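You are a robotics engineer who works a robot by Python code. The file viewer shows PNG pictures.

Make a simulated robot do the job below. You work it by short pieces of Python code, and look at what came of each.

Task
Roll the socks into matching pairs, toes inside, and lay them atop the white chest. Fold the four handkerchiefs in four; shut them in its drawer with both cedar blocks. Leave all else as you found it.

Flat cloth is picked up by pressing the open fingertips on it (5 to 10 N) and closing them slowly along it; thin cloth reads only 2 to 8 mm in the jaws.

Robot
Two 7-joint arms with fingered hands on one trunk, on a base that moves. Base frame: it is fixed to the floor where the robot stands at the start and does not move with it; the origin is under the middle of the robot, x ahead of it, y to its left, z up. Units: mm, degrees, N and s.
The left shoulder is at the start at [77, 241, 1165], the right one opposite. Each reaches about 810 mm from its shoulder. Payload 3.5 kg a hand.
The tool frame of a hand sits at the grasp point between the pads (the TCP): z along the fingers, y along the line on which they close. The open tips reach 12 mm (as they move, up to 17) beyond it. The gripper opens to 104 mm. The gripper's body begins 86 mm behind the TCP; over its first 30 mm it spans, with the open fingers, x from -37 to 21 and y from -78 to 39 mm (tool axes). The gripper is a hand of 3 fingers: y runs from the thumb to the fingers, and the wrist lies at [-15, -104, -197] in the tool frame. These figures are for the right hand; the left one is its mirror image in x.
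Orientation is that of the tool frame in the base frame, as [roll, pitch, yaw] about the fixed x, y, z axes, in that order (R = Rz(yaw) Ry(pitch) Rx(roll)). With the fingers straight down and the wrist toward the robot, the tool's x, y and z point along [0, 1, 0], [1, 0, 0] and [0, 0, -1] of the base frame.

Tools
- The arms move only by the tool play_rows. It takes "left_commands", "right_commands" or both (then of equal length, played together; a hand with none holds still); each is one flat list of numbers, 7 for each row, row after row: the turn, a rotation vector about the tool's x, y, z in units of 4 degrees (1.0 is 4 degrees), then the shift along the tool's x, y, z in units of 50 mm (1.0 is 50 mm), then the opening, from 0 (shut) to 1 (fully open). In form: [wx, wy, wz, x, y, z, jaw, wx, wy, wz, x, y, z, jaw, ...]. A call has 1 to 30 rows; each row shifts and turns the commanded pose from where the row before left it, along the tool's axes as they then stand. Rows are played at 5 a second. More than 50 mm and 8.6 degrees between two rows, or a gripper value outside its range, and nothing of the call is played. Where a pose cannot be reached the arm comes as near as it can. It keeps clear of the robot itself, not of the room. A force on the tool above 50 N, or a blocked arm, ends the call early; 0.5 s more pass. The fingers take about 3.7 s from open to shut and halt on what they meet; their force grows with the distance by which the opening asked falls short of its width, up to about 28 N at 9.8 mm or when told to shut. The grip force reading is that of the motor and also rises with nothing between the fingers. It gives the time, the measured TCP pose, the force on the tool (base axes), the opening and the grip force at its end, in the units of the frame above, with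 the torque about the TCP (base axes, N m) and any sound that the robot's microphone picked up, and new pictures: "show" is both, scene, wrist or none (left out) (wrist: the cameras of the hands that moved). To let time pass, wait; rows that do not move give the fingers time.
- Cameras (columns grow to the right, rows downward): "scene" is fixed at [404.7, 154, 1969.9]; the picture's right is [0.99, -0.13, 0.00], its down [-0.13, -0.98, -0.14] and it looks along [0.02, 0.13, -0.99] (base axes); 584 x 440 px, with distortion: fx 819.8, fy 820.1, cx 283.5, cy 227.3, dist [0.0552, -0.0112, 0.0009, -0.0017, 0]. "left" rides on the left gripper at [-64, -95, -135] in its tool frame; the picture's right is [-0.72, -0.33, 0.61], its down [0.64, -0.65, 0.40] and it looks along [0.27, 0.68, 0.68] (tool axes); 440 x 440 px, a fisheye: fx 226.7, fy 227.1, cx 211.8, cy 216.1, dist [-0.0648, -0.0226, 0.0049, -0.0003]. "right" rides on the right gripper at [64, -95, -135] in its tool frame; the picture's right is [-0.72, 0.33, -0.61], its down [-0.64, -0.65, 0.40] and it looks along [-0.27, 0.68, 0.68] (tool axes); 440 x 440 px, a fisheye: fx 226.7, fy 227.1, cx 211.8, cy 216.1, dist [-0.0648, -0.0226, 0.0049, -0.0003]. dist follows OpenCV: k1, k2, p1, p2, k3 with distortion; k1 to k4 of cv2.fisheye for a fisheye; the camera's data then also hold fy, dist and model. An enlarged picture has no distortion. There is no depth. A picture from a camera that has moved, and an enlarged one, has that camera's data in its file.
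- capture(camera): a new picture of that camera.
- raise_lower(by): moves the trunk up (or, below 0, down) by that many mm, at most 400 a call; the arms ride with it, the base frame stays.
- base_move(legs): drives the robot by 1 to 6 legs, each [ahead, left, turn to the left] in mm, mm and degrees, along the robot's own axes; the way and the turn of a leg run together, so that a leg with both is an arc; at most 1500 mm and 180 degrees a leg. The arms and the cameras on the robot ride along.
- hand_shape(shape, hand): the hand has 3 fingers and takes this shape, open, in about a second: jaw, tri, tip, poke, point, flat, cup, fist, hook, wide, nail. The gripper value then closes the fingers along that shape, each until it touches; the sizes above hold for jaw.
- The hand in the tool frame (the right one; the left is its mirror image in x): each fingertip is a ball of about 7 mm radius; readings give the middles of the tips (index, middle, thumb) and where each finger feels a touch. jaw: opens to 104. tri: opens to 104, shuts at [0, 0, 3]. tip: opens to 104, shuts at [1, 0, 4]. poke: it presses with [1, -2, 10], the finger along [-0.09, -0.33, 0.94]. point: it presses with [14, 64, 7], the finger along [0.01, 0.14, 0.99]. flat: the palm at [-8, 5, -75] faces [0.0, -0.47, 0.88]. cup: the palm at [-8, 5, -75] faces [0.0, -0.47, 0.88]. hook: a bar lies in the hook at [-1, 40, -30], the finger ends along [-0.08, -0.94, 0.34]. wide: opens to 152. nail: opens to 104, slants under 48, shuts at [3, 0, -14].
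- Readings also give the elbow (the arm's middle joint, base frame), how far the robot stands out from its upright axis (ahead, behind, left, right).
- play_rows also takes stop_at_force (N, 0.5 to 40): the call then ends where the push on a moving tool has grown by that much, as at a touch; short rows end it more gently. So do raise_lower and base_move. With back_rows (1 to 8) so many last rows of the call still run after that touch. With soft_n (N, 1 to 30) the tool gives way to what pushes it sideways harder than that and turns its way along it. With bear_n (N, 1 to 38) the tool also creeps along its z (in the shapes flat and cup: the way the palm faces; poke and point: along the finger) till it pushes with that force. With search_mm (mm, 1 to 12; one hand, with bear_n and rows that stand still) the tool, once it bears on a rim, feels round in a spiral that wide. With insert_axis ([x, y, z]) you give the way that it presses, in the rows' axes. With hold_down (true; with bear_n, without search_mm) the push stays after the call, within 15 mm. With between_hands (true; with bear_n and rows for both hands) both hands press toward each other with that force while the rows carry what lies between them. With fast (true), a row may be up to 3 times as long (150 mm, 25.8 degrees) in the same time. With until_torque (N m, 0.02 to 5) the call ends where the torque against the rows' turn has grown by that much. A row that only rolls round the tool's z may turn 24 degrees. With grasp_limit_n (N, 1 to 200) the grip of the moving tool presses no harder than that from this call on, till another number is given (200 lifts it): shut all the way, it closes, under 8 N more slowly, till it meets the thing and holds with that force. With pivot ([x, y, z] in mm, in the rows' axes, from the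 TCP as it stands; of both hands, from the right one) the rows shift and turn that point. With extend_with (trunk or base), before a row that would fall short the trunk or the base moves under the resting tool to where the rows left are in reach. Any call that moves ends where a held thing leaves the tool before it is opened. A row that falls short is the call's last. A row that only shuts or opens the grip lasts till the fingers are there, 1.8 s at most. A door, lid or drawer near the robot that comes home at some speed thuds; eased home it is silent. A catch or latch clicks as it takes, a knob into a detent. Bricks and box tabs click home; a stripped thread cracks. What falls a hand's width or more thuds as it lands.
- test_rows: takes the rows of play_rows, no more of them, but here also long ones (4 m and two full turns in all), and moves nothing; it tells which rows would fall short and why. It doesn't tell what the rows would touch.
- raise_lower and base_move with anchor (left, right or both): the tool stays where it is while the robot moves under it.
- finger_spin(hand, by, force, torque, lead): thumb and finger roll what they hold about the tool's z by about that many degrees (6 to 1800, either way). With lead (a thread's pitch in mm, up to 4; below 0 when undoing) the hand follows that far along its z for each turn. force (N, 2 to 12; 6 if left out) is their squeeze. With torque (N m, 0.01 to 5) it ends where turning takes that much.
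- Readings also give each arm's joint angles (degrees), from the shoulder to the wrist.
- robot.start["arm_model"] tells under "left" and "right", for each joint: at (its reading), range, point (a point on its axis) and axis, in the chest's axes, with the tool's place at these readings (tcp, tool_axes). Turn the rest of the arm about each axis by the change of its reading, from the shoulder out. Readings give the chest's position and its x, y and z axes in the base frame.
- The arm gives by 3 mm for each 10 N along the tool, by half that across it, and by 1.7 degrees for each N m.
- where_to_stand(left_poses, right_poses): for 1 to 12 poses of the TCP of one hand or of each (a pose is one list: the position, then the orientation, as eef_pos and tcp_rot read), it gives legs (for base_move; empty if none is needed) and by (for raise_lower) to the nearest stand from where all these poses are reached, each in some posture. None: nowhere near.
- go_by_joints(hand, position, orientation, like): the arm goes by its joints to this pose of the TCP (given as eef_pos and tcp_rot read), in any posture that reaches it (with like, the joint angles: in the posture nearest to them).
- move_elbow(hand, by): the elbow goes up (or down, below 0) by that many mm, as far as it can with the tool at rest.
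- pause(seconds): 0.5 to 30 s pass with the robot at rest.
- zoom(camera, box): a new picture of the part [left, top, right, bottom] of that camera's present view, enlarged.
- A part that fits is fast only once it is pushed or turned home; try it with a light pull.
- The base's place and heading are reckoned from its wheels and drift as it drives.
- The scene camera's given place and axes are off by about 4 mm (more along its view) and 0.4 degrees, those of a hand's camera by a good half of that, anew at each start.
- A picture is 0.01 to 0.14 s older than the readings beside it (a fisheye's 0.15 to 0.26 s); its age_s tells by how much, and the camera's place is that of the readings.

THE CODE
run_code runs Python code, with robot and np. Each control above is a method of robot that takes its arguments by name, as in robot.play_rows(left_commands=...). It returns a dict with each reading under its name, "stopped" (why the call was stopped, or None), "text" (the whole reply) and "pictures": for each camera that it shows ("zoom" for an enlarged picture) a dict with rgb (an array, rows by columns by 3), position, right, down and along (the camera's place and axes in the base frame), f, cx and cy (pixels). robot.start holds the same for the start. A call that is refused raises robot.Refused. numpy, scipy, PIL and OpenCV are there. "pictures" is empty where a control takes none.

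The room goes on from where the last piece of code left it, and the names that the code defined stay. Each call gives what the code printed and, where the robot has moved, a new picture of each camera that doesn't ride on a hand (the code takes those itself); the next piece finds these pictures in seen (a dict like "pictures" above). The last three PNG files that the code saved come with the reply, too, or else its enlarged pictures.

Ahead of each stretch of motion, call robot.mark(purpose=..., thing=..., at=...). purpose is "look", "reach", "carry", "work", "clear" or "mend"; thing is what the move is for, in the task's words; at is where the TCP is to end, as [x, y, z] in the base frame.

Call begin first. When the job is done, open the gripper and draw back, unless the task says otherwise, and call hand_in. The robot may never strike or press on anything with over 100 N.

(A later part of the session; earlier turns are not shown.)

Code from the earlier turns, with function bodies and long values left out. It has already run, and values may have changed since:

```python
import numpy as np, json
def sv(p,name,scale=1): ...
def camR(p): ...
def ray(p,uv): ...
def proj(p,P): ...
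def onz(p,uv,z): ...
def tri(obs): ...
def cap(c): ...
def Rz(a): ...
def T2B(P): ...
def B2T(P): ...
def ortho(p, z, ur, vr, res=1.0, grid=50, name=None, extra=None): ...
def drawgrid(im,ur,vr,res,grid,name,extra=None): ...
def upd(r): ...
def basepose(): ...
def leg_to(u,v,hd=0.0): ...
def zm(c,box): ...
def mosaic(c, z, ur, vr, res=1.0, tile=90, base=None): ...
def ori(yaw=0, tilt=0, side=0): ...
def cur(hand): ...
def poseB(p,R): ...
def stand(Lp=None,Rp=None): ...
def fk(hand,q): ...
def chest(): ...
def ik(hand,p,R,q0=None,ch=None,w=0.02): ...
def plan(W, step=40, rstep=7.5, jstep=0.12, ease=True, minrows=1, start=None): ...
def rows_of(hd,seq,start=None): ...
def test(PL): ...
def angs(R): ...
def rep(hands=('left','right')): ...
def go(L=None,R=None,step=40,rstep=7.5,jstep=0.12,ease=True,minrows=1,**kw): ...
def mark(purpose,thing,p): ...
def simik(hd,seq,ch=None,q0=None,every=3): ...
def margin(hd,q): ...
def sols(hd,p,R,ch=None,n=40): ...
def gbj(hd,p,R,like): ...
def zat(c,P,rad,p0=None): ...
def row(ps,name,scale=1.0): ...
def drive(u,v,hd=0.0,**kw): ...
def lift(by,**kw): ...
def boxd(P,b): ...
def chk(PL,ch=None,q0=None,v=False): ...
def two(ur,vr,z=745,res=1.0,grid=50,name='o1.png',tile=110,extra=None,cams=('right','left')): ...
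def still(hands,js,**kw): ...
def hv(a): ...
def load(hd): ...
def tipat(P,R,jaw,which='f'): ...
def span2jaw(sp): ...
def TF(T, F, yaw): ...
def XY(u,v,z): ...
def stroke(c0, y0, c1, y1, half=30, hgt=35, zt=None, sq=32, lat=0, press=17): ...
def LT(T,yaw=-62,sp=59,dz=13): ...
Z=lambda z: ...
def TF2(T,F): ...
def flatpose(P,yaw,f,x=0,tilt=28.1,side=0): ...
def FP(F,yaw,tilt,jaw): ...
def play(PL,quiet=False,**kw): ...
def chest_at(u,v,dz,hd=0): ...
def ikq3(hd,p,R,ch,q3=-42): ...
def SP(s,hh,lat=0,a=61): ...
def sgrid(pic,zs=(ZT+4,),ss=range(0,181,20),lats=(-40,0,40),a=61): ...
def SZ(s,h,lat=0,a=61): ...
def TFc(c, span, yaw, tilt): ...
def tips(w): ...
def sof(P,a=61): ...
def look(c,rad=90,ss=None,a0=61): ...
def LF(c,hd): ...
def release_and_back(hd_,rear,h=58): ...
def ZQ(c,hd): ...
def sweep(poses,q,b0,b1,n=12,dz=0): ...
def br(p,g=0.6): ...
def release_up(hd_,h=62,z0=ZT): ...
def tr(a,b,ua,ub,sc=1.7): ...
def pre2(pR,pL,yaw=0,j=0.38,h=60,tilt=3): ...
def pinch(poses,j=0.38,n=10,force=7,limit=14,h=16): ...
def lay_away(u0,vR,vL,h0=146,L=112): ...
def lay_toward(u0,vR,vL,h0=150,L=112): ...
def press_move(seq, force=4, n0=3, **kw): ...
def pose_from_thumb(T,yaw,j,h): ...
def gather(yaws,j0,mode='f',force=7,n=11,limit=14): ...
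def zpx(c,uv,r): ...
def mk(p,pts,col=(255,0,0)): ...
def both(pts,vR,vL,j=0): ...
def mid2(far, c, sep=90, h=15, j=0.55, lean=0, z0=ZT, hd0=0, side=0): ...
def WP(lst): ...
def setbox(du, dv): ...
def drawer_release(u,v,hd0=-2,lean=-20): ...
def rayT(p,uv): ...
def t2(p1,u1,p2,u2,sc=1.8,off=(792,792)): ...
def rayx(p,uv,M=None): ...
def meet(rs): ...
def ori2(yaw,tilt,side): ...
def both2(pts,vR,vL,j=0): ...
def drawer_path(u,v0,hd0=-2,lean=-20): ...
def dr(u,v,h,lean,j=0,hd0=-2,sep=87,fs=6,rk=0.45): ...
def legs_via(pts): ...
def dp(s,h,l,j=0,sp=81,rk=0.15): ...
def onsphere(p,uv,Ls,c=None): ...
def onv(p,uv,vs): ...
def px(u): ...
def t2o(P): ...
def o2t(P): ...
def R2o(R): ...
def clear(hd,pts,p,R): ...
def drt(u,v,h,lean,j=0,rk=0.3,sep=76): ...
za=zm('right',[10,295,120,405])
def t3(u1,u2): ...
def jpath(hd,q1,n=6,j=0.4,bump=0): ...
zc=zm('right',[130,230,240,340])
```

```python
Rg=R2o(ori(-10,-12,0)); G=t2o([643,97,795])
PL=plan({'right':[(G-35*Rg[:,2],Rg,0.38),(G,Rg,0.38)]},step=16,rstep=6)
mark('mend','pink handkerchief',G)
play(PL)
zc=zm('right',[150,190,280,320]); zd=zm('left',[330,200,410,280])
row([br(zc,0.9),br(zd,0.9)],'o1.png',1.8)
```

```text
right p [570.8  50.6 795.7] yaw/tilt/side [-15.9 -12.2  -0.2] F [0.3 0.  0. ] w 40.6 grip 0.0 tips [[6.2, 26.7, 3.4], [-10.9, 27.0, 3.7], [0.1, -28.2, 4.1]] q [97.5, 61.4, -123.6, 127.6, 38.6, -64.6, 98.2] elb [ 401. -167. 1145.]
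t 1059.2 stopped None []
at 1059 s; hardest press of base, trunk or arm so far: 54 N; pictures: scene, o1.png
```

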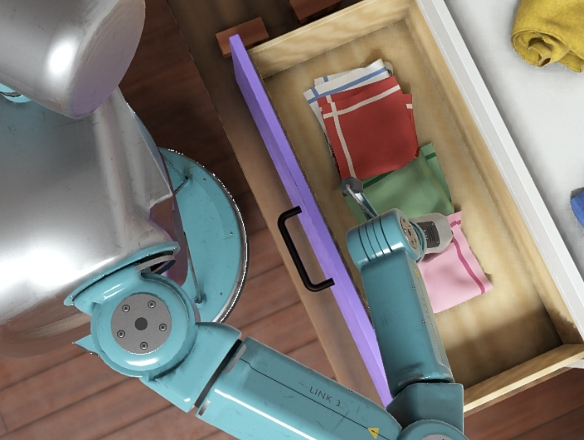

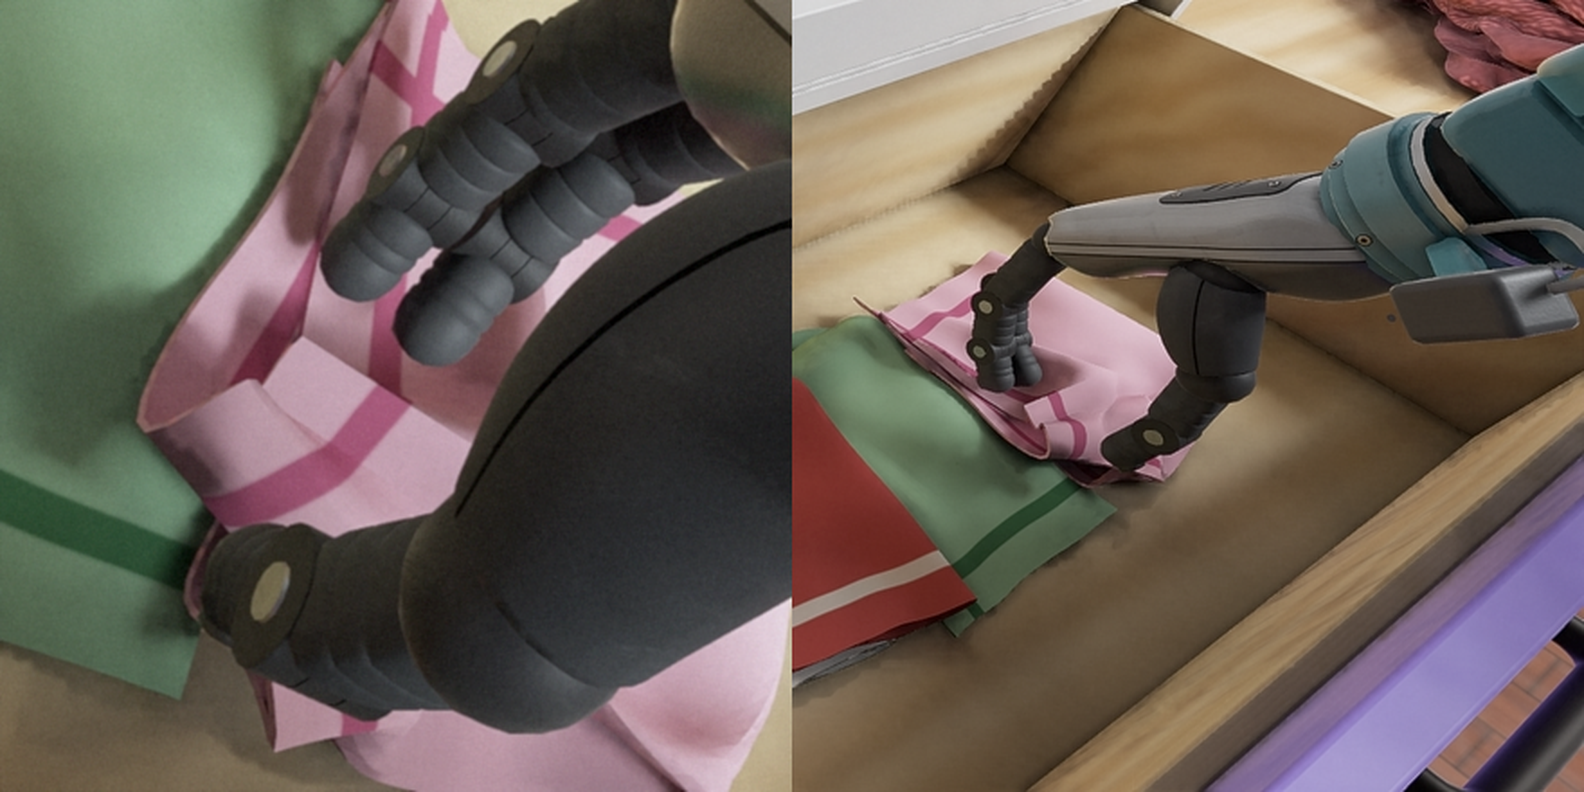

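```python
G=t2o([643,96,789])
PL=plan({'right':[(G,Rg,0.3),(G,Rg,0.0)]},jstep=0.06,step=5); play(PL,quiet=True,grasp_limit_n=14)
still(['right'],[0,0])
PL=plan({'right':[(G+[6,-4,45],Rg,0)]},step=12); play(PL)
zc=zm('right',[120,190,280,350]); zd=zm('left',[330,190,410,270])
row([br(zc,0.9),br(zd,0.9)],'o1.png',1.8)
```

```text
right p [570.9  49.9 789. ] yaw/tilt/side [-15.9 -11.8   0.1] F [0.7 0.1 0.4] w 11.5 grip 14.0 tips [[5.5, 9.1, 2.4], [-11.6, 11.5, 2.3], [1.5, -5.7, 0.6]] q [96.2, 61.3, -123.6, 127.0, 36.9, -63.9, 99.0] elb [ 401. -167. 1141.]
t 1062.3 stopped None []
right p [577.5  45.9 834.1] yaw/tilt/side [-15.9 -11.8   0.1] F [ 0.5  0.6 -0.3] w 8.0 grip 14.3 tips [[6.2, 8.6, 4.3], [-10.3, 11.2, 3.3], [1.5, -5.7, 0.6]] q [102.1, 64.7, -120.4, 130.3, 45.0, -67.3, 93.0] elb [ 388. -176. 1159.]
t 1063.8 stopped None []
at 1064 s; hardest press of base, trunk or arm so far: 54 N; pictures: scene, o1.png
```

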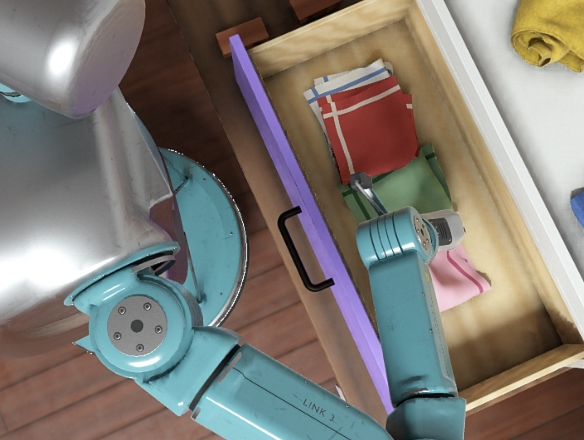

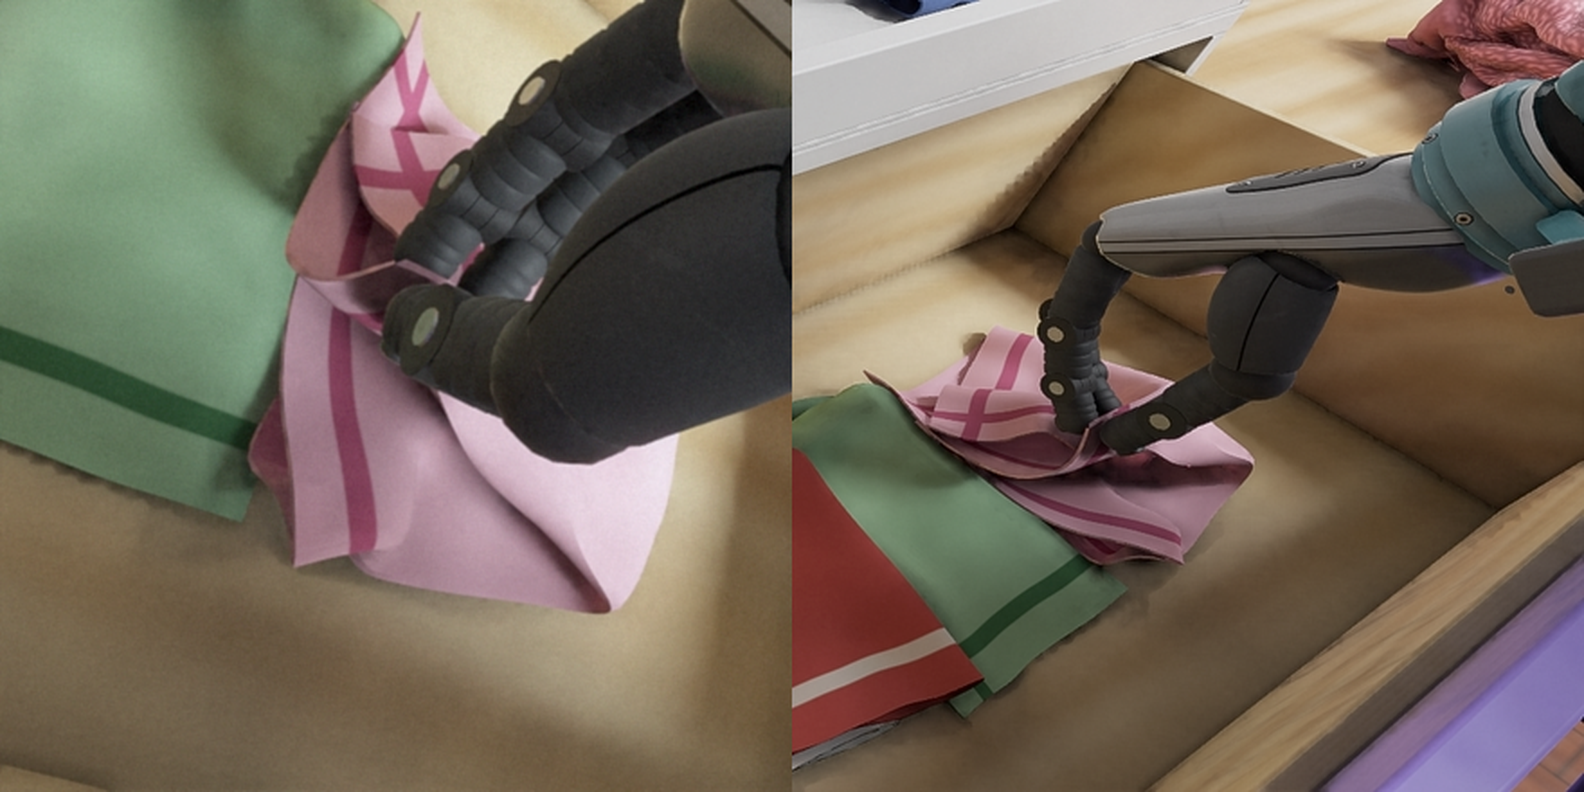

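```python
for tl,zz in ((0,1205),(15,1205),(30,1205)):
    W={'right':[(t2o([662,62,900]),R2o(ori(-5,-8,0)),0),(t2o([672,55,1000]),R2o(ori(3,0,0)),0),(t2o([680,85,1110]),ori(3,tl/2,0),0),(XY(635,170,1185),ori(4,tl*0.8,0),0),(XY(645,275,zz),ori(5,tl,0),0)]}
    PL=plan(W,step=28,rstep=6); print(tl,end=' '); chk(PL); print('   ',test(PL).split('\n')[0][:200])
```

```text
0 right rows 23 ikerr 0.0 jmargin 7 clear ('hand-front', 60, 0) q [140.  24. -92. 102.  95. -84.  72.] elb [ 459.  -12. 1354.]
    every row is in reach
15 right rows 23 ikerr 0.0 jmargin 7 clear ('hand-front', 60, 0) q [141.  27. -92. 116.  79. -82.  85.] elb [ 452.  -29. 1352.]
    every row is in reach
30 right rows 23 ikerr 0.0 jmargin 3 clear ('hand-front', 60, 0) q [139.  29. -93. 128.  61. -86.  97.] elb [ 455.  -36. 1343.]
    every row is in reach
at 1064 s; hardest press of base, trunk or arm so far: 54 N; pictures: scene
```

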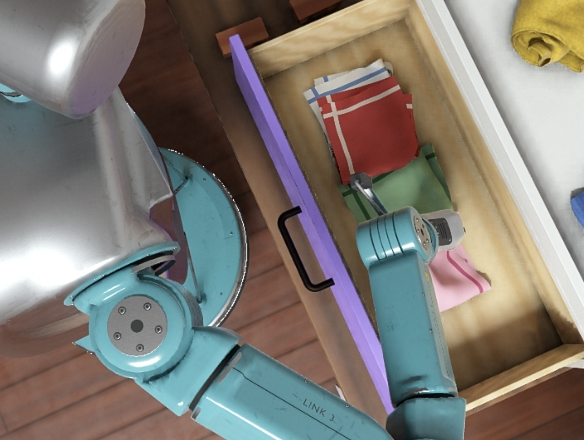

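```python
W={'right':[(t2o([662,62,900]),R2o(ori(-5,-8,0)),0),(t2o([672,55,1000]),R2o(ori(3,0,0)),0),(t2o([680,80,1110]),ori(3,0,0),0),(XY(632,165,1185),ori(4,0,0),0),(XY(638,275,1205),ori(5,0,0),0)]}
PL=plan(W,step=24,rstep=6)
mark('mend','pink handkerchief',XY(638,275,1205))
play(PL)
```

```text
right p [ 640.   275.9 1204.2] yaw/tilt/side [ 4.6 -0.3 -0.1] F [1.1 0.3 0.3] w 8.0 grip 13.5 tips [[6.2, 8.6, 4.3], [-10.3, 11.2, 3.3], [1.5, -5.7, 0.6]] q [140.7, 23.8, -92.5, 102.2, 95.2, -84.7, 72.8] elb [ 458.  -12. 1355.]
t 1069.6 stopped None []
at 1070 s; hardest press of base, trunk or arm so far: 54 N; pictures: scene
```

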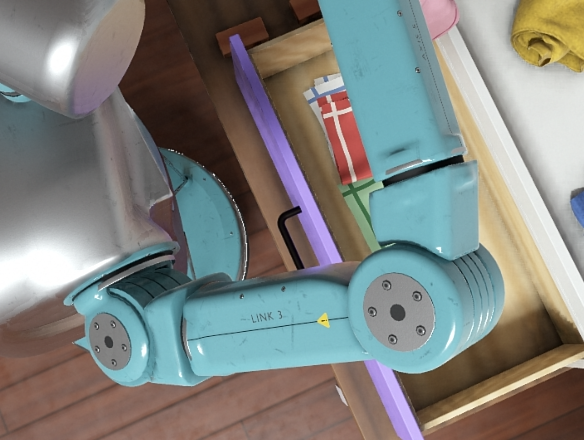

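```python
a=cap('right'); b=cap('left'); row([br(a),br(b)],'o2.png',1.8)
```

```text
at 1070 s; hardest press of base, trunk or arm so far: 54 N; pictures: o2.png
```

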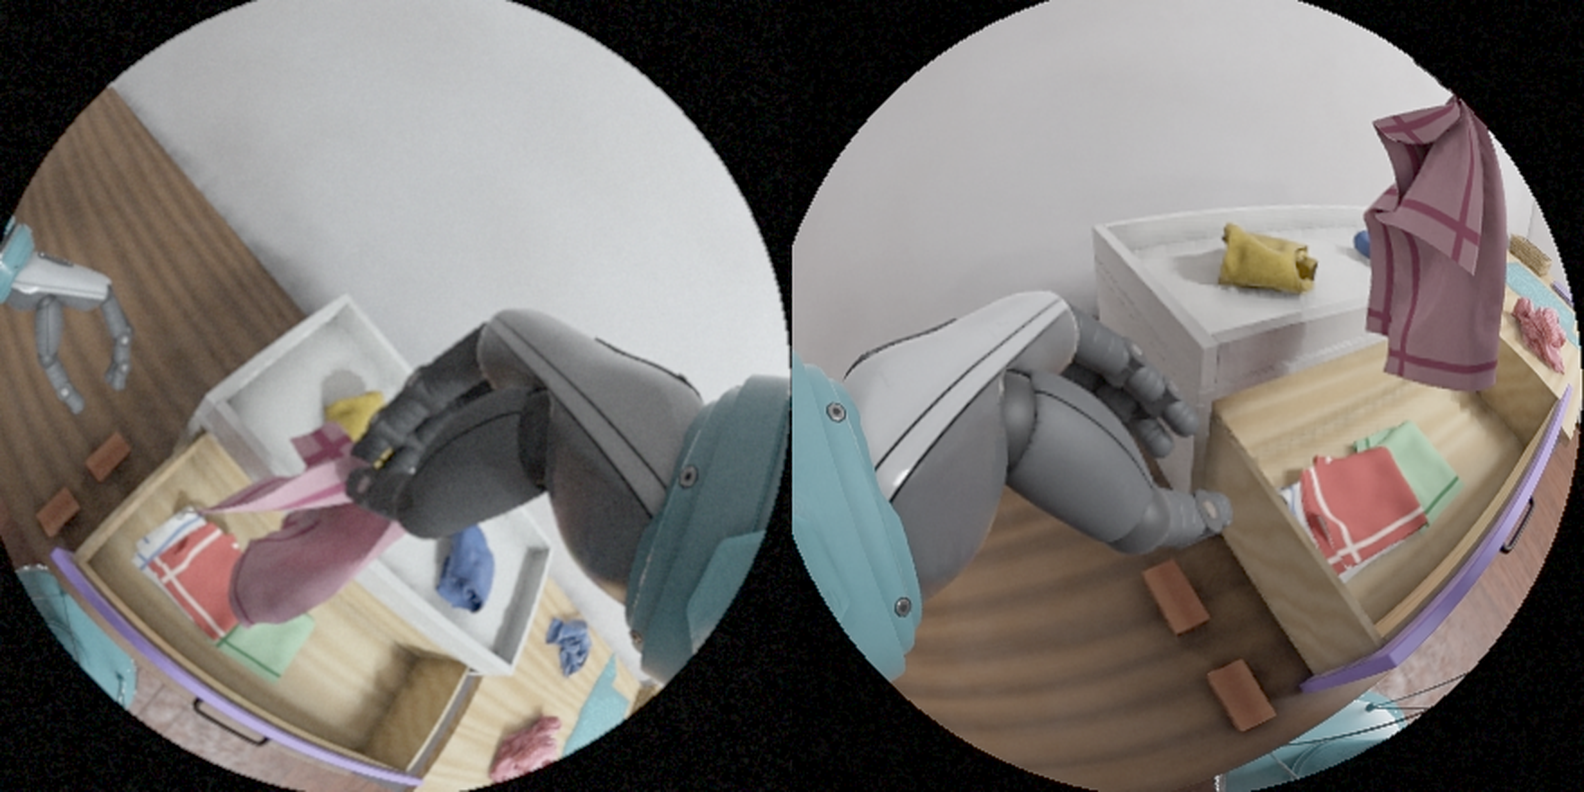

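```python
za=zm('right',[100,220,220,360]); zb=zm('left',[300,45,420,225])
row([br(za,0.9),br(zb,0.8)],'o1.png',1.8)
z1=zm('right',[260,330,370,440]); z2=zm('left',[385,120,440,220]); row([br(z1,0.9),br(z2,0.9)],'o2.png',1.8)
```

```text
at 1072 s; hardest press of base, trunk or arm so far: 54 N; pictures: o1.png, o2.png
```

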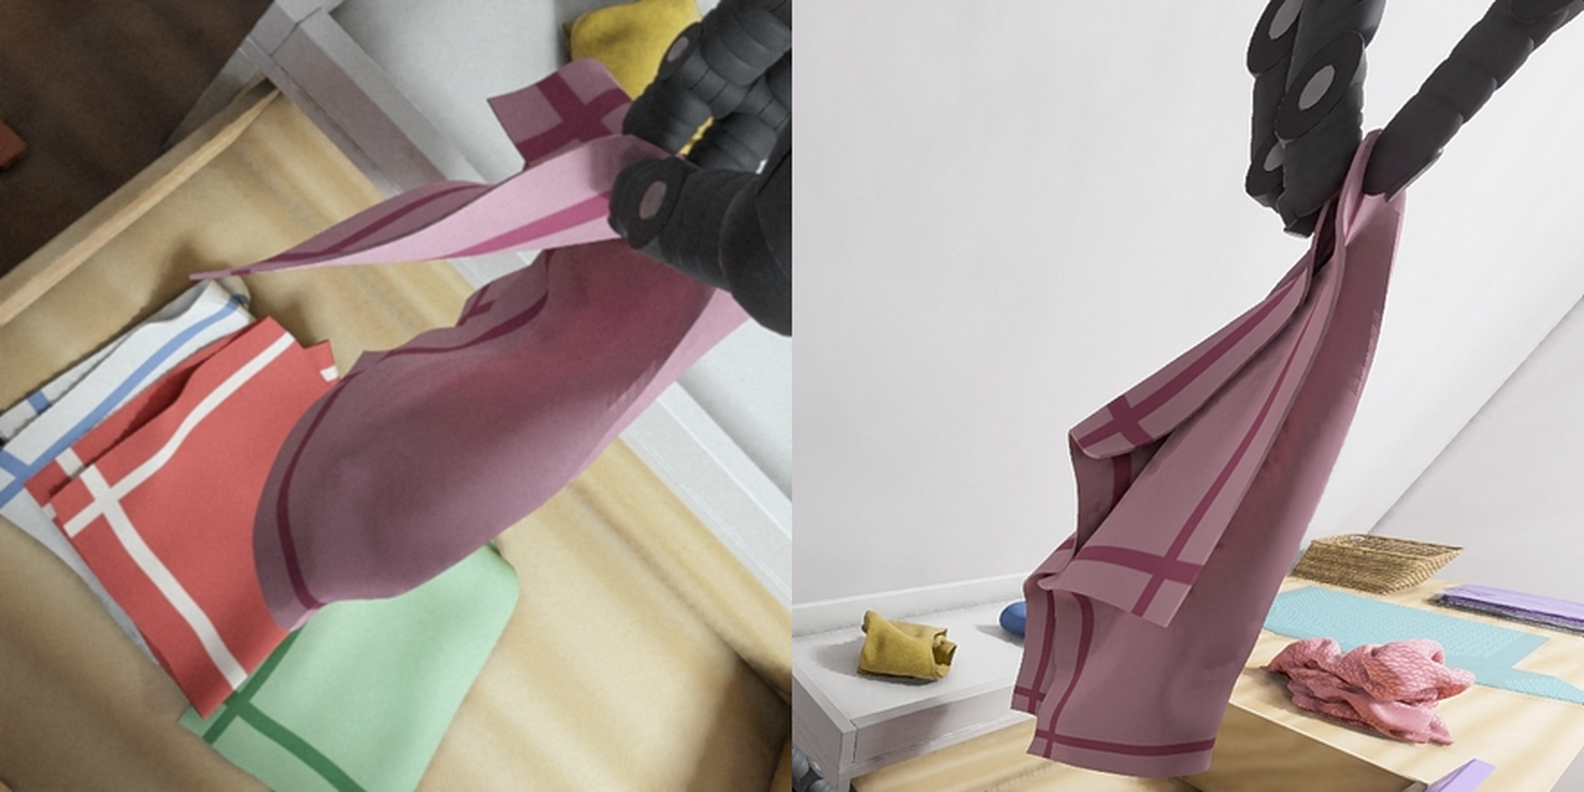

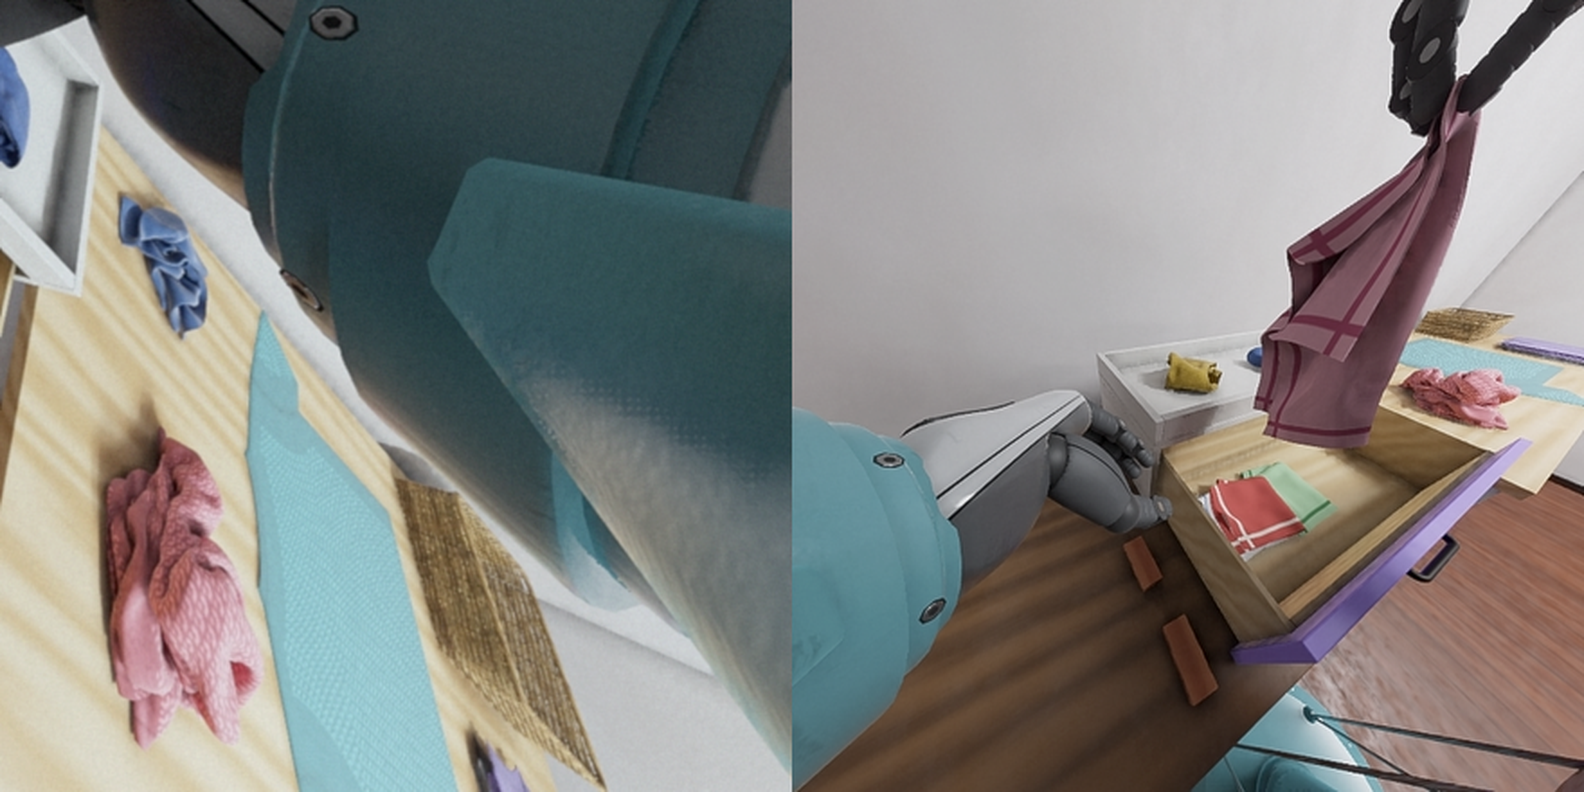

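```python
for nm,u1,u2 in (('near tip',(192,276),(1168,625)),('near bottom stripe end',(235,271),(1140,612)),('near hem stripe end',(265,268),(1195,572)),('far tip',(488,100),(1070,432)),('far cross',(580,118),(1125,418)),('low',(290,628),(1210,775)),('low corner',(360,352),(1030,755))):
    print(nm,tr(za,zb,u1,u2,1.8))
print(onsphere(zb,(np.array([1165,567])-[792,0])/1.8,[100,110,120],cur('right')[0]))
```

```text
near tip (array([ 603.,  321., 1093.]), array([0.4, 0.4]))
near bottom stripe end (array([ 613.,  315., 1092.]), array([3.5, 3.5]))
near hem stripe end (array([ 609.,  310., 1109.]), array([0.2, 0.2]))
far tip (array([ 672.,  304., 1143.]), array([10.2, 10.2]))
far cross (array([ 672.,  280., 1152.]), array([1.9, 1.9]))
low (array([565., 222., 998.]), array([1.8, 1.8]))
low corner (array([651., 246., 958.]), array([0.2, 0.2]))
[array([ 626.,  289., 1105.]), array([ 638.,  248., 1098.]), array([ 645.,  228., 1094.])]
at 1072 s; hardest press of base, trunk or arm so far: 54 N; pictures: none, as the robot has not moved
```

```python
lg=legs_via([(182,620,-3),(252,965,-4)]); print(lg)
mark('mend','pink handkerchief',XY(714,888,1205))
r=upd(robot.base_move(legs=lg)); print(r['stopped'],B2T([*basepose()[:2],0]),basepose()[2]-16); rep(['right','left'])
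```

```text
[[-5.472848183031596, 283.25214046442807, -1.0], [48.80768975000506, 348.62990322298407, -1.0]]
None [257.92 964.78   0.  ] -4.300000000000001
right p [ 717.5  886.  1203.9] yaw/tilt/side [ 2.3 -0.3  0. ] F [0.8 0.6 0.3] w 8.0 grip 14.2 tips [[6.2, 8.6, 4.3], [-10.3, 11.2, 3.3], [1.5, -5.7, 0.6]] q [140.6, 23.9, -92.5, 102.3, 95.2, -84.6, 72.8] elb [ 523.  606. 1355.]
left p [ 725.2 1060.4  999.8] yaw/tilt/side [-14.8   0.3 -42. ] F [-0.8  0.9 -0.4] w 29.0 grip 0.2 tips [[-6.2, 22.1, 3.8], [11.1, 21.8, 3.5], [-0.3, -23.5, 2.4]] q [140.6, 57.0, -146.7, 127.3, 63.5, -9.6, 92.0] elb [ 520. 1430. 1265.]
t 1076.0 stopped None []
at 1076 s; hardest press of base, trunk or arm so far: 54 N; pictures: scene
```

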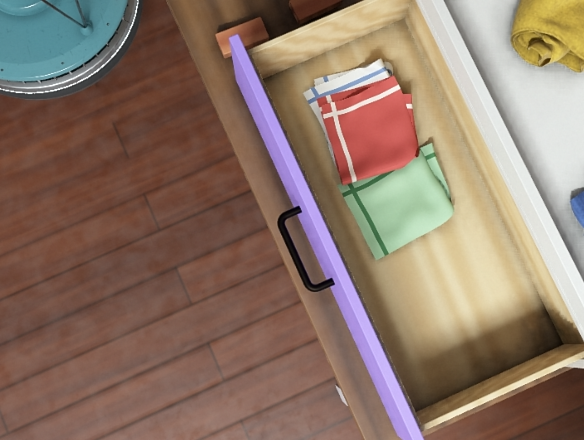

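```python
a=cap('right'); b=cap('left'); row([br(a),br(b)],'o2.png',1.8)
za=zm('right',[100,220,220,360]); zb=zm('left',[300,45,420,225])
row([br(za,0.9),br(zb,0.8)],'o1.png',1.8)
two((400,1000),(400,1300),z=742,res=1.2,name='o3.png')
```

```text
at 1079 s; hardest press of base, trunk or arm so far: 54 N; pictures: o2.png, o1.png, o3.png
```

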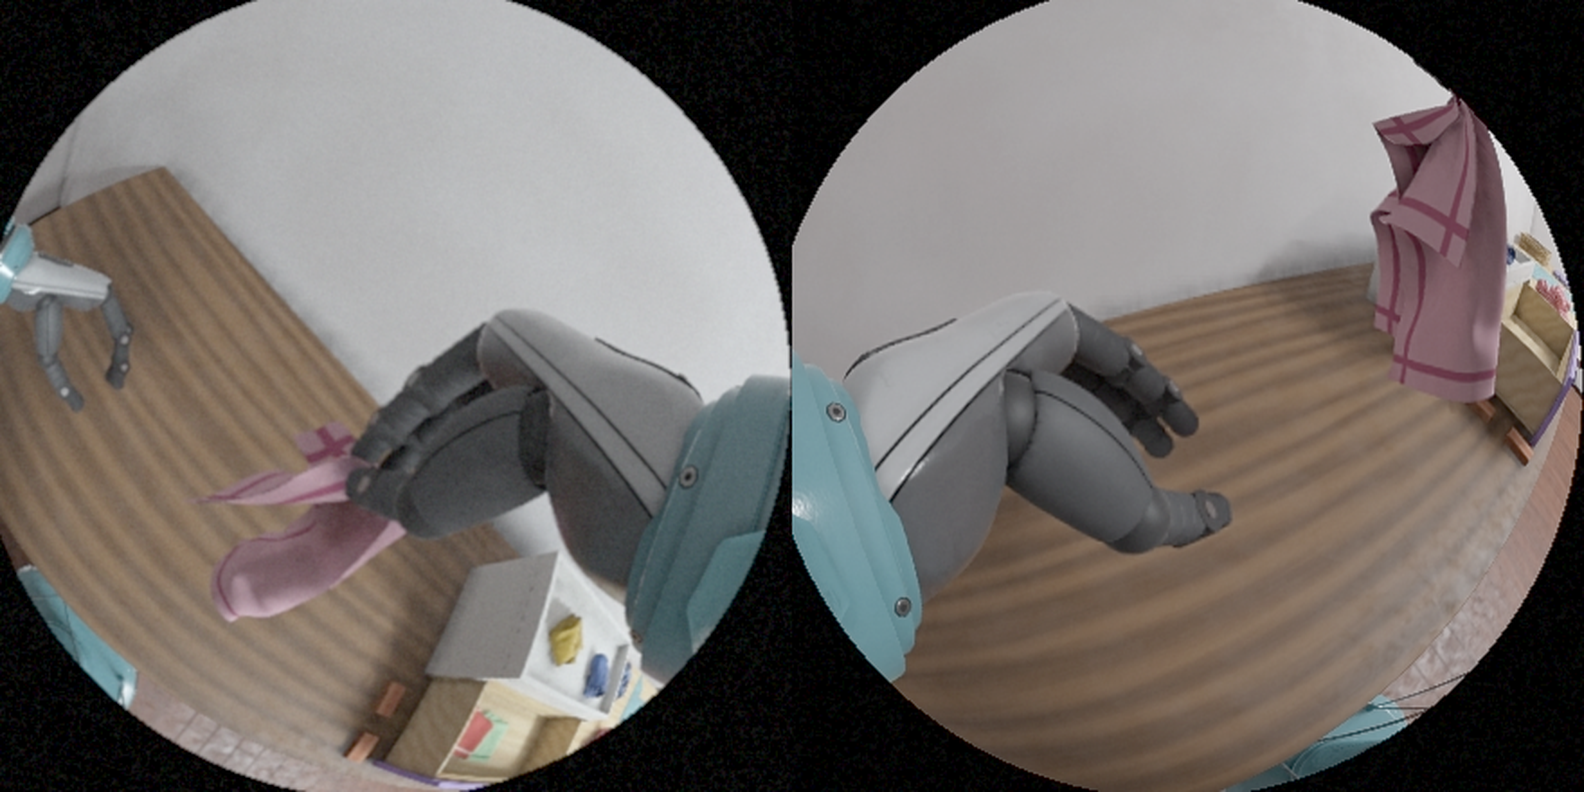

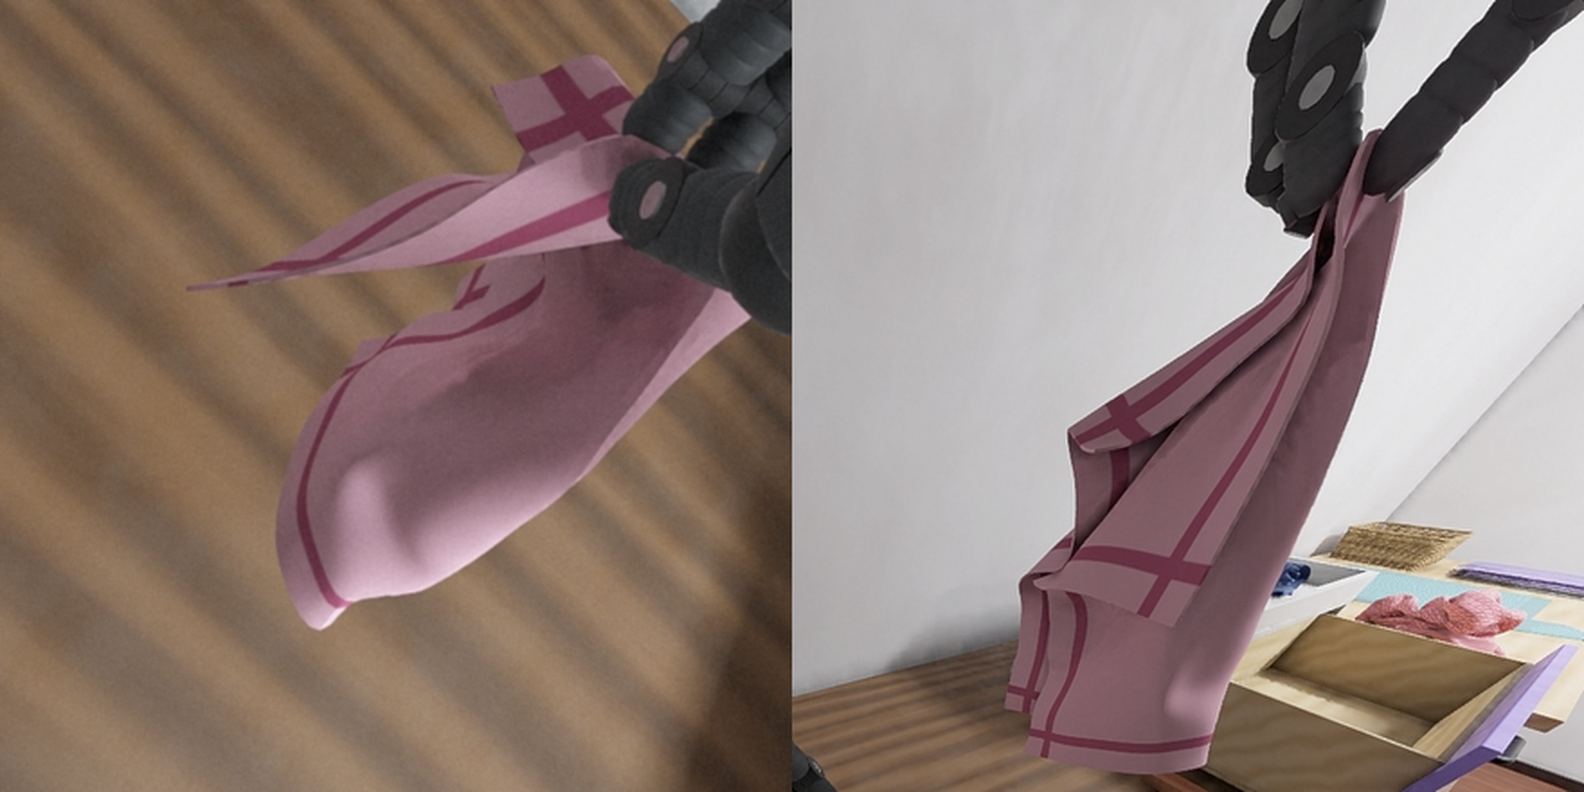

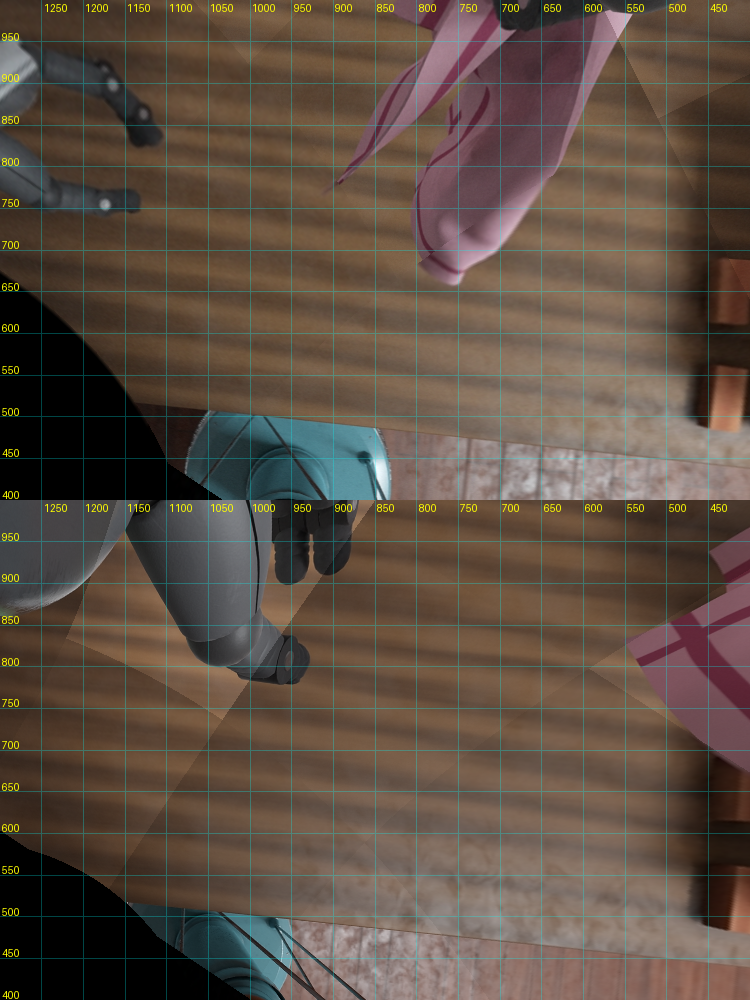

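```python
W={'right':[(XY(742,900,1130),ori(-22,0,0),0)],'left':[(XY(718,990,1032),ori(15,0,-48),0.3)]}
PL=plan(W,step=22,rstep=5); chk(PL); t=test(PL); print(t.split('\n')[0])
if t.startswith('every'):
    mark('mend','pink handkerchief',XY(718,990,1032))
    play(PL)
```

```text
right rows 7 ikerr 0.0 jmargin 26 clear ('upper-front', 377, 0) q [ 137.   13. -102.  100.   90.  -89.  101.] elb [ 551.  660. 1347.]
left rows 7 ikerr 3.7 jmargin 2 clear ('hand-table', 287, 0) q [ 117.   47. -112.  142.   31.  -63.  152.] elb [ 585. 1385. 1224.]
every row is in reach
right p [ 742.1  900.  1129.6] yaw/tilt/side [-21.9   0.1   0.1] F [0.9 0.4 0.5] w 8.0 grip 13.6 tips [[6.2, 8.6, 4.3], [-10.3, 11.2, 3.3], [1.5, -5.7, 0.6]] q [137.5, 13.0, -102.1, 100.3, 89.9, -88.6, 101.2] elb [ 550.  660. 1347.]
left p [ 718.1  989.6 1032.5] yaw/tilt/side [ 15.4  -0.3 -48.1] F [-1.   0.7 -0.8] w 29.0 grip 0.0 tips [[-6.2, 22.1, 3.8], [11.1, 21.8, 3.5], [-0.3, -23.5, 2.4]] q [112.8, 48.2, -107.6, 142.9, 30.1, -65.6, 150.4] elb [ 585. 1387. 1210.]
t 1080.6 stopped None []
at 1081 s; hardest press of base, trunk or arm so far: 54 N; pictures: scene
```

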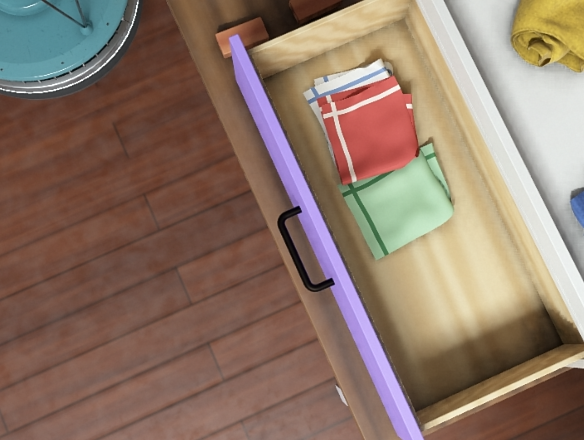

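```python
a=cap('right'); b=cap('left'); row([br(a),br(b)],'o2.png',1.8)
za=zm('right',[85,225,185,325]); zb=zm('left',[220,170,340,290])
row([br(za,0.9),br(zb,0.8)],'o1.png',1.8)
```

```text
at 1082 s; hardest press of base, trunk or arm so far: 54 N; pictures: o2.png, o1.png
```

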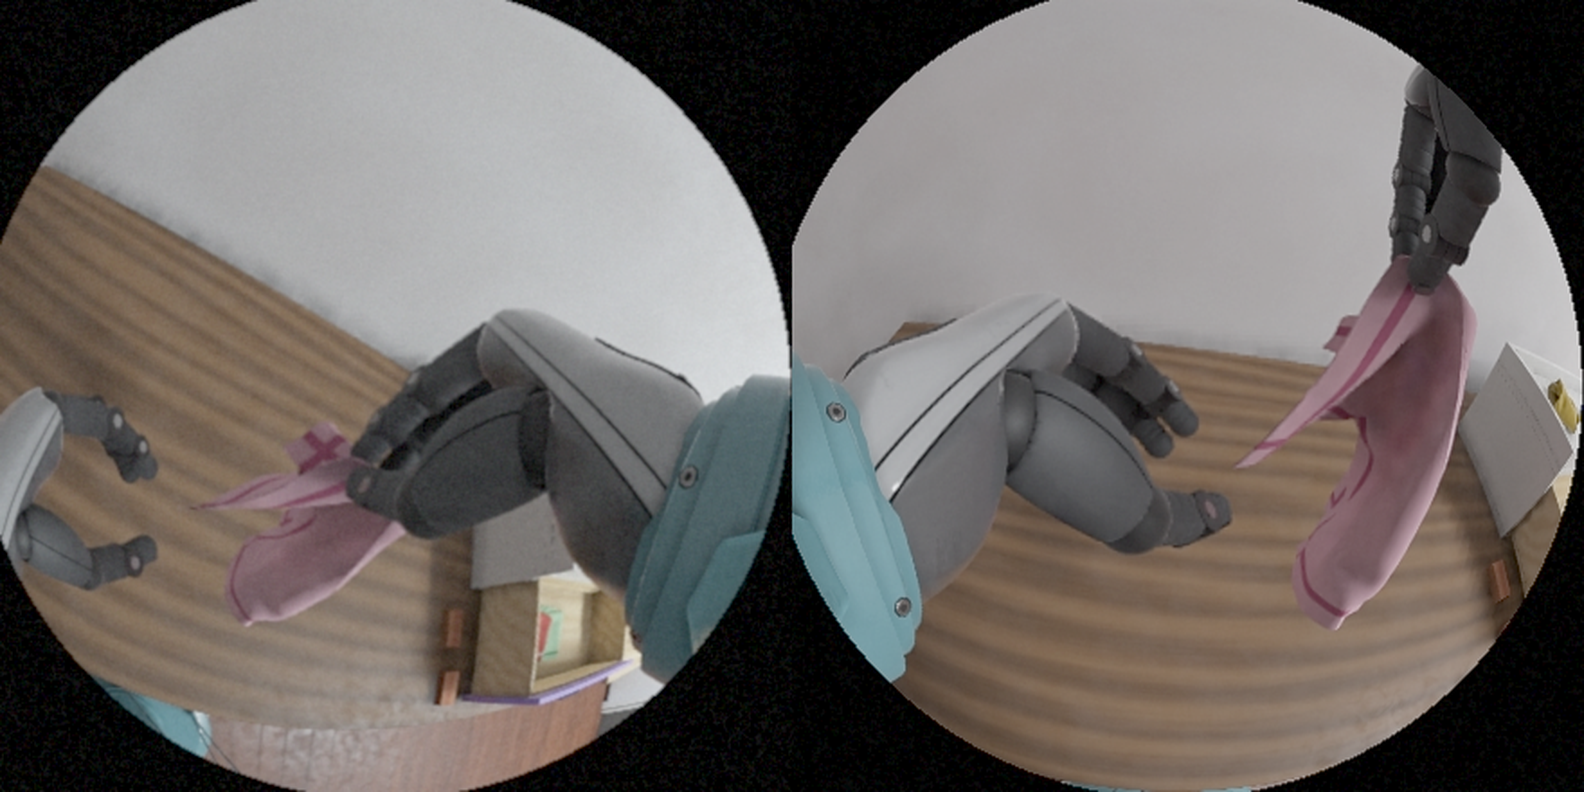

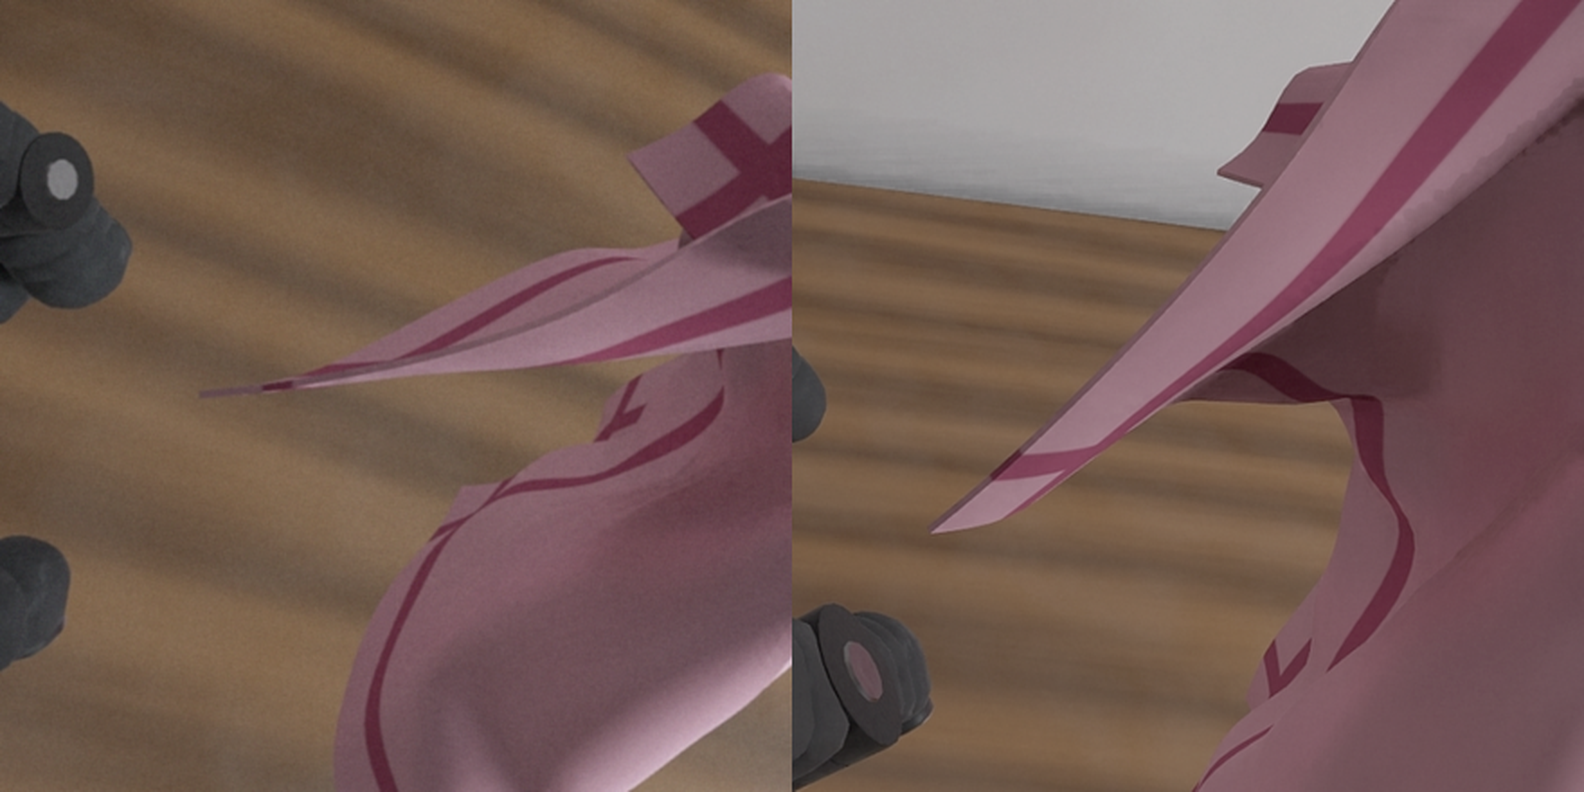

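```python
for nm,u1,u2 in (('tip',(200,396),(930,533)),('hem stripe end',(277,386),(1005,467)),('bottom stripe end',(312,377),(1015,513)),('cross',(375,366),(1085,456)),('fold',(640,260),(1350,400))):
    print(nm,tr(za,zb,u1,u2,1.8))
```

```text
tip (array([ 726.,  963., 1023.]), array([1.6, 1.6]))
hem stripe end (array([ 726.,  955., 1039.]), array([1.6, 1.6]))
bottom stripe end (array([ 733.,  947., 1020.]), array([1.6, 1.6]))
cross (array([ 733.,  940., 1035.]), array([0.9, 0.9]))
fold (array([ 760.,  886., 1027.]), array([7.1, 7.1]))
at 1082 s; hardest press of base, trunk or arm so far: 54 N; pictures: none, as the robot has not moved
```

```python
Rg=ori(19,0,-48); G=XY(733,941,1040)
PL=plan({'left':[(G,Rg,0.26)]},step=14,rstep=5); chk(PL); t=test(PL); print(t.split('\n')[0])
if t.startswith('every'):
    mark('mend','pink handkerchief',G)
    play(PL)
    za=zm('right',[85,225,185,325]); zb=zm('left',[150,180,300,330])
    row([br(za,0.9),br(zb,0.8)],'o1.png',1.8)
    p,R=cur('left')
    for nm,t in (('idx',[-6,0,4]),('mid',[11,0,4]),('thumb',[0,0,3])):
        X=p+R@np.array(t); print(nm,X.round(0),(proj(za,T2B(X))[0]*1.8).round(0),(proj(zb,T2B(X))[0]*1.8+[792,0]).round(0))
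```

```text
left rows 5 ikerr 0.0 jmargin 2 clear ('hand-table', 311, 0) q [ 112.   34. -104.  136.   33.  -74.  156.] elb [ 622. 1326. 1219.]
every row is in reach
left p [ 732.3  941.2 1039.9] yaw/tilt/side [ 18.9  -0.  -47.8] F [-1.   1.3 -0.1] w 26.9 grip 0.1 tips [[-6.0, 20.7, 3.4], [10.6, 20.9, 4.2], [-0.2, -21.4, 2.9]] q [111.1, 34.8, -102.9, 136.0, 33.3, -74.6, 155.1] elb [ 623. 1327. 1214.]
t 1083.2 stopped None []
idx [ 735.  935. 1042.] [421. 348.] [1181.  359.]
mid [ 731.  945. 1029.] [325. 373.] [1111.  415.]
thumb [ 733.  939. 1038.] [384. 357.] [1152.  378.]
at 1083 s; hardest press of base, trunk or arm so far: 54 N; pictures: scene, o1.png
```

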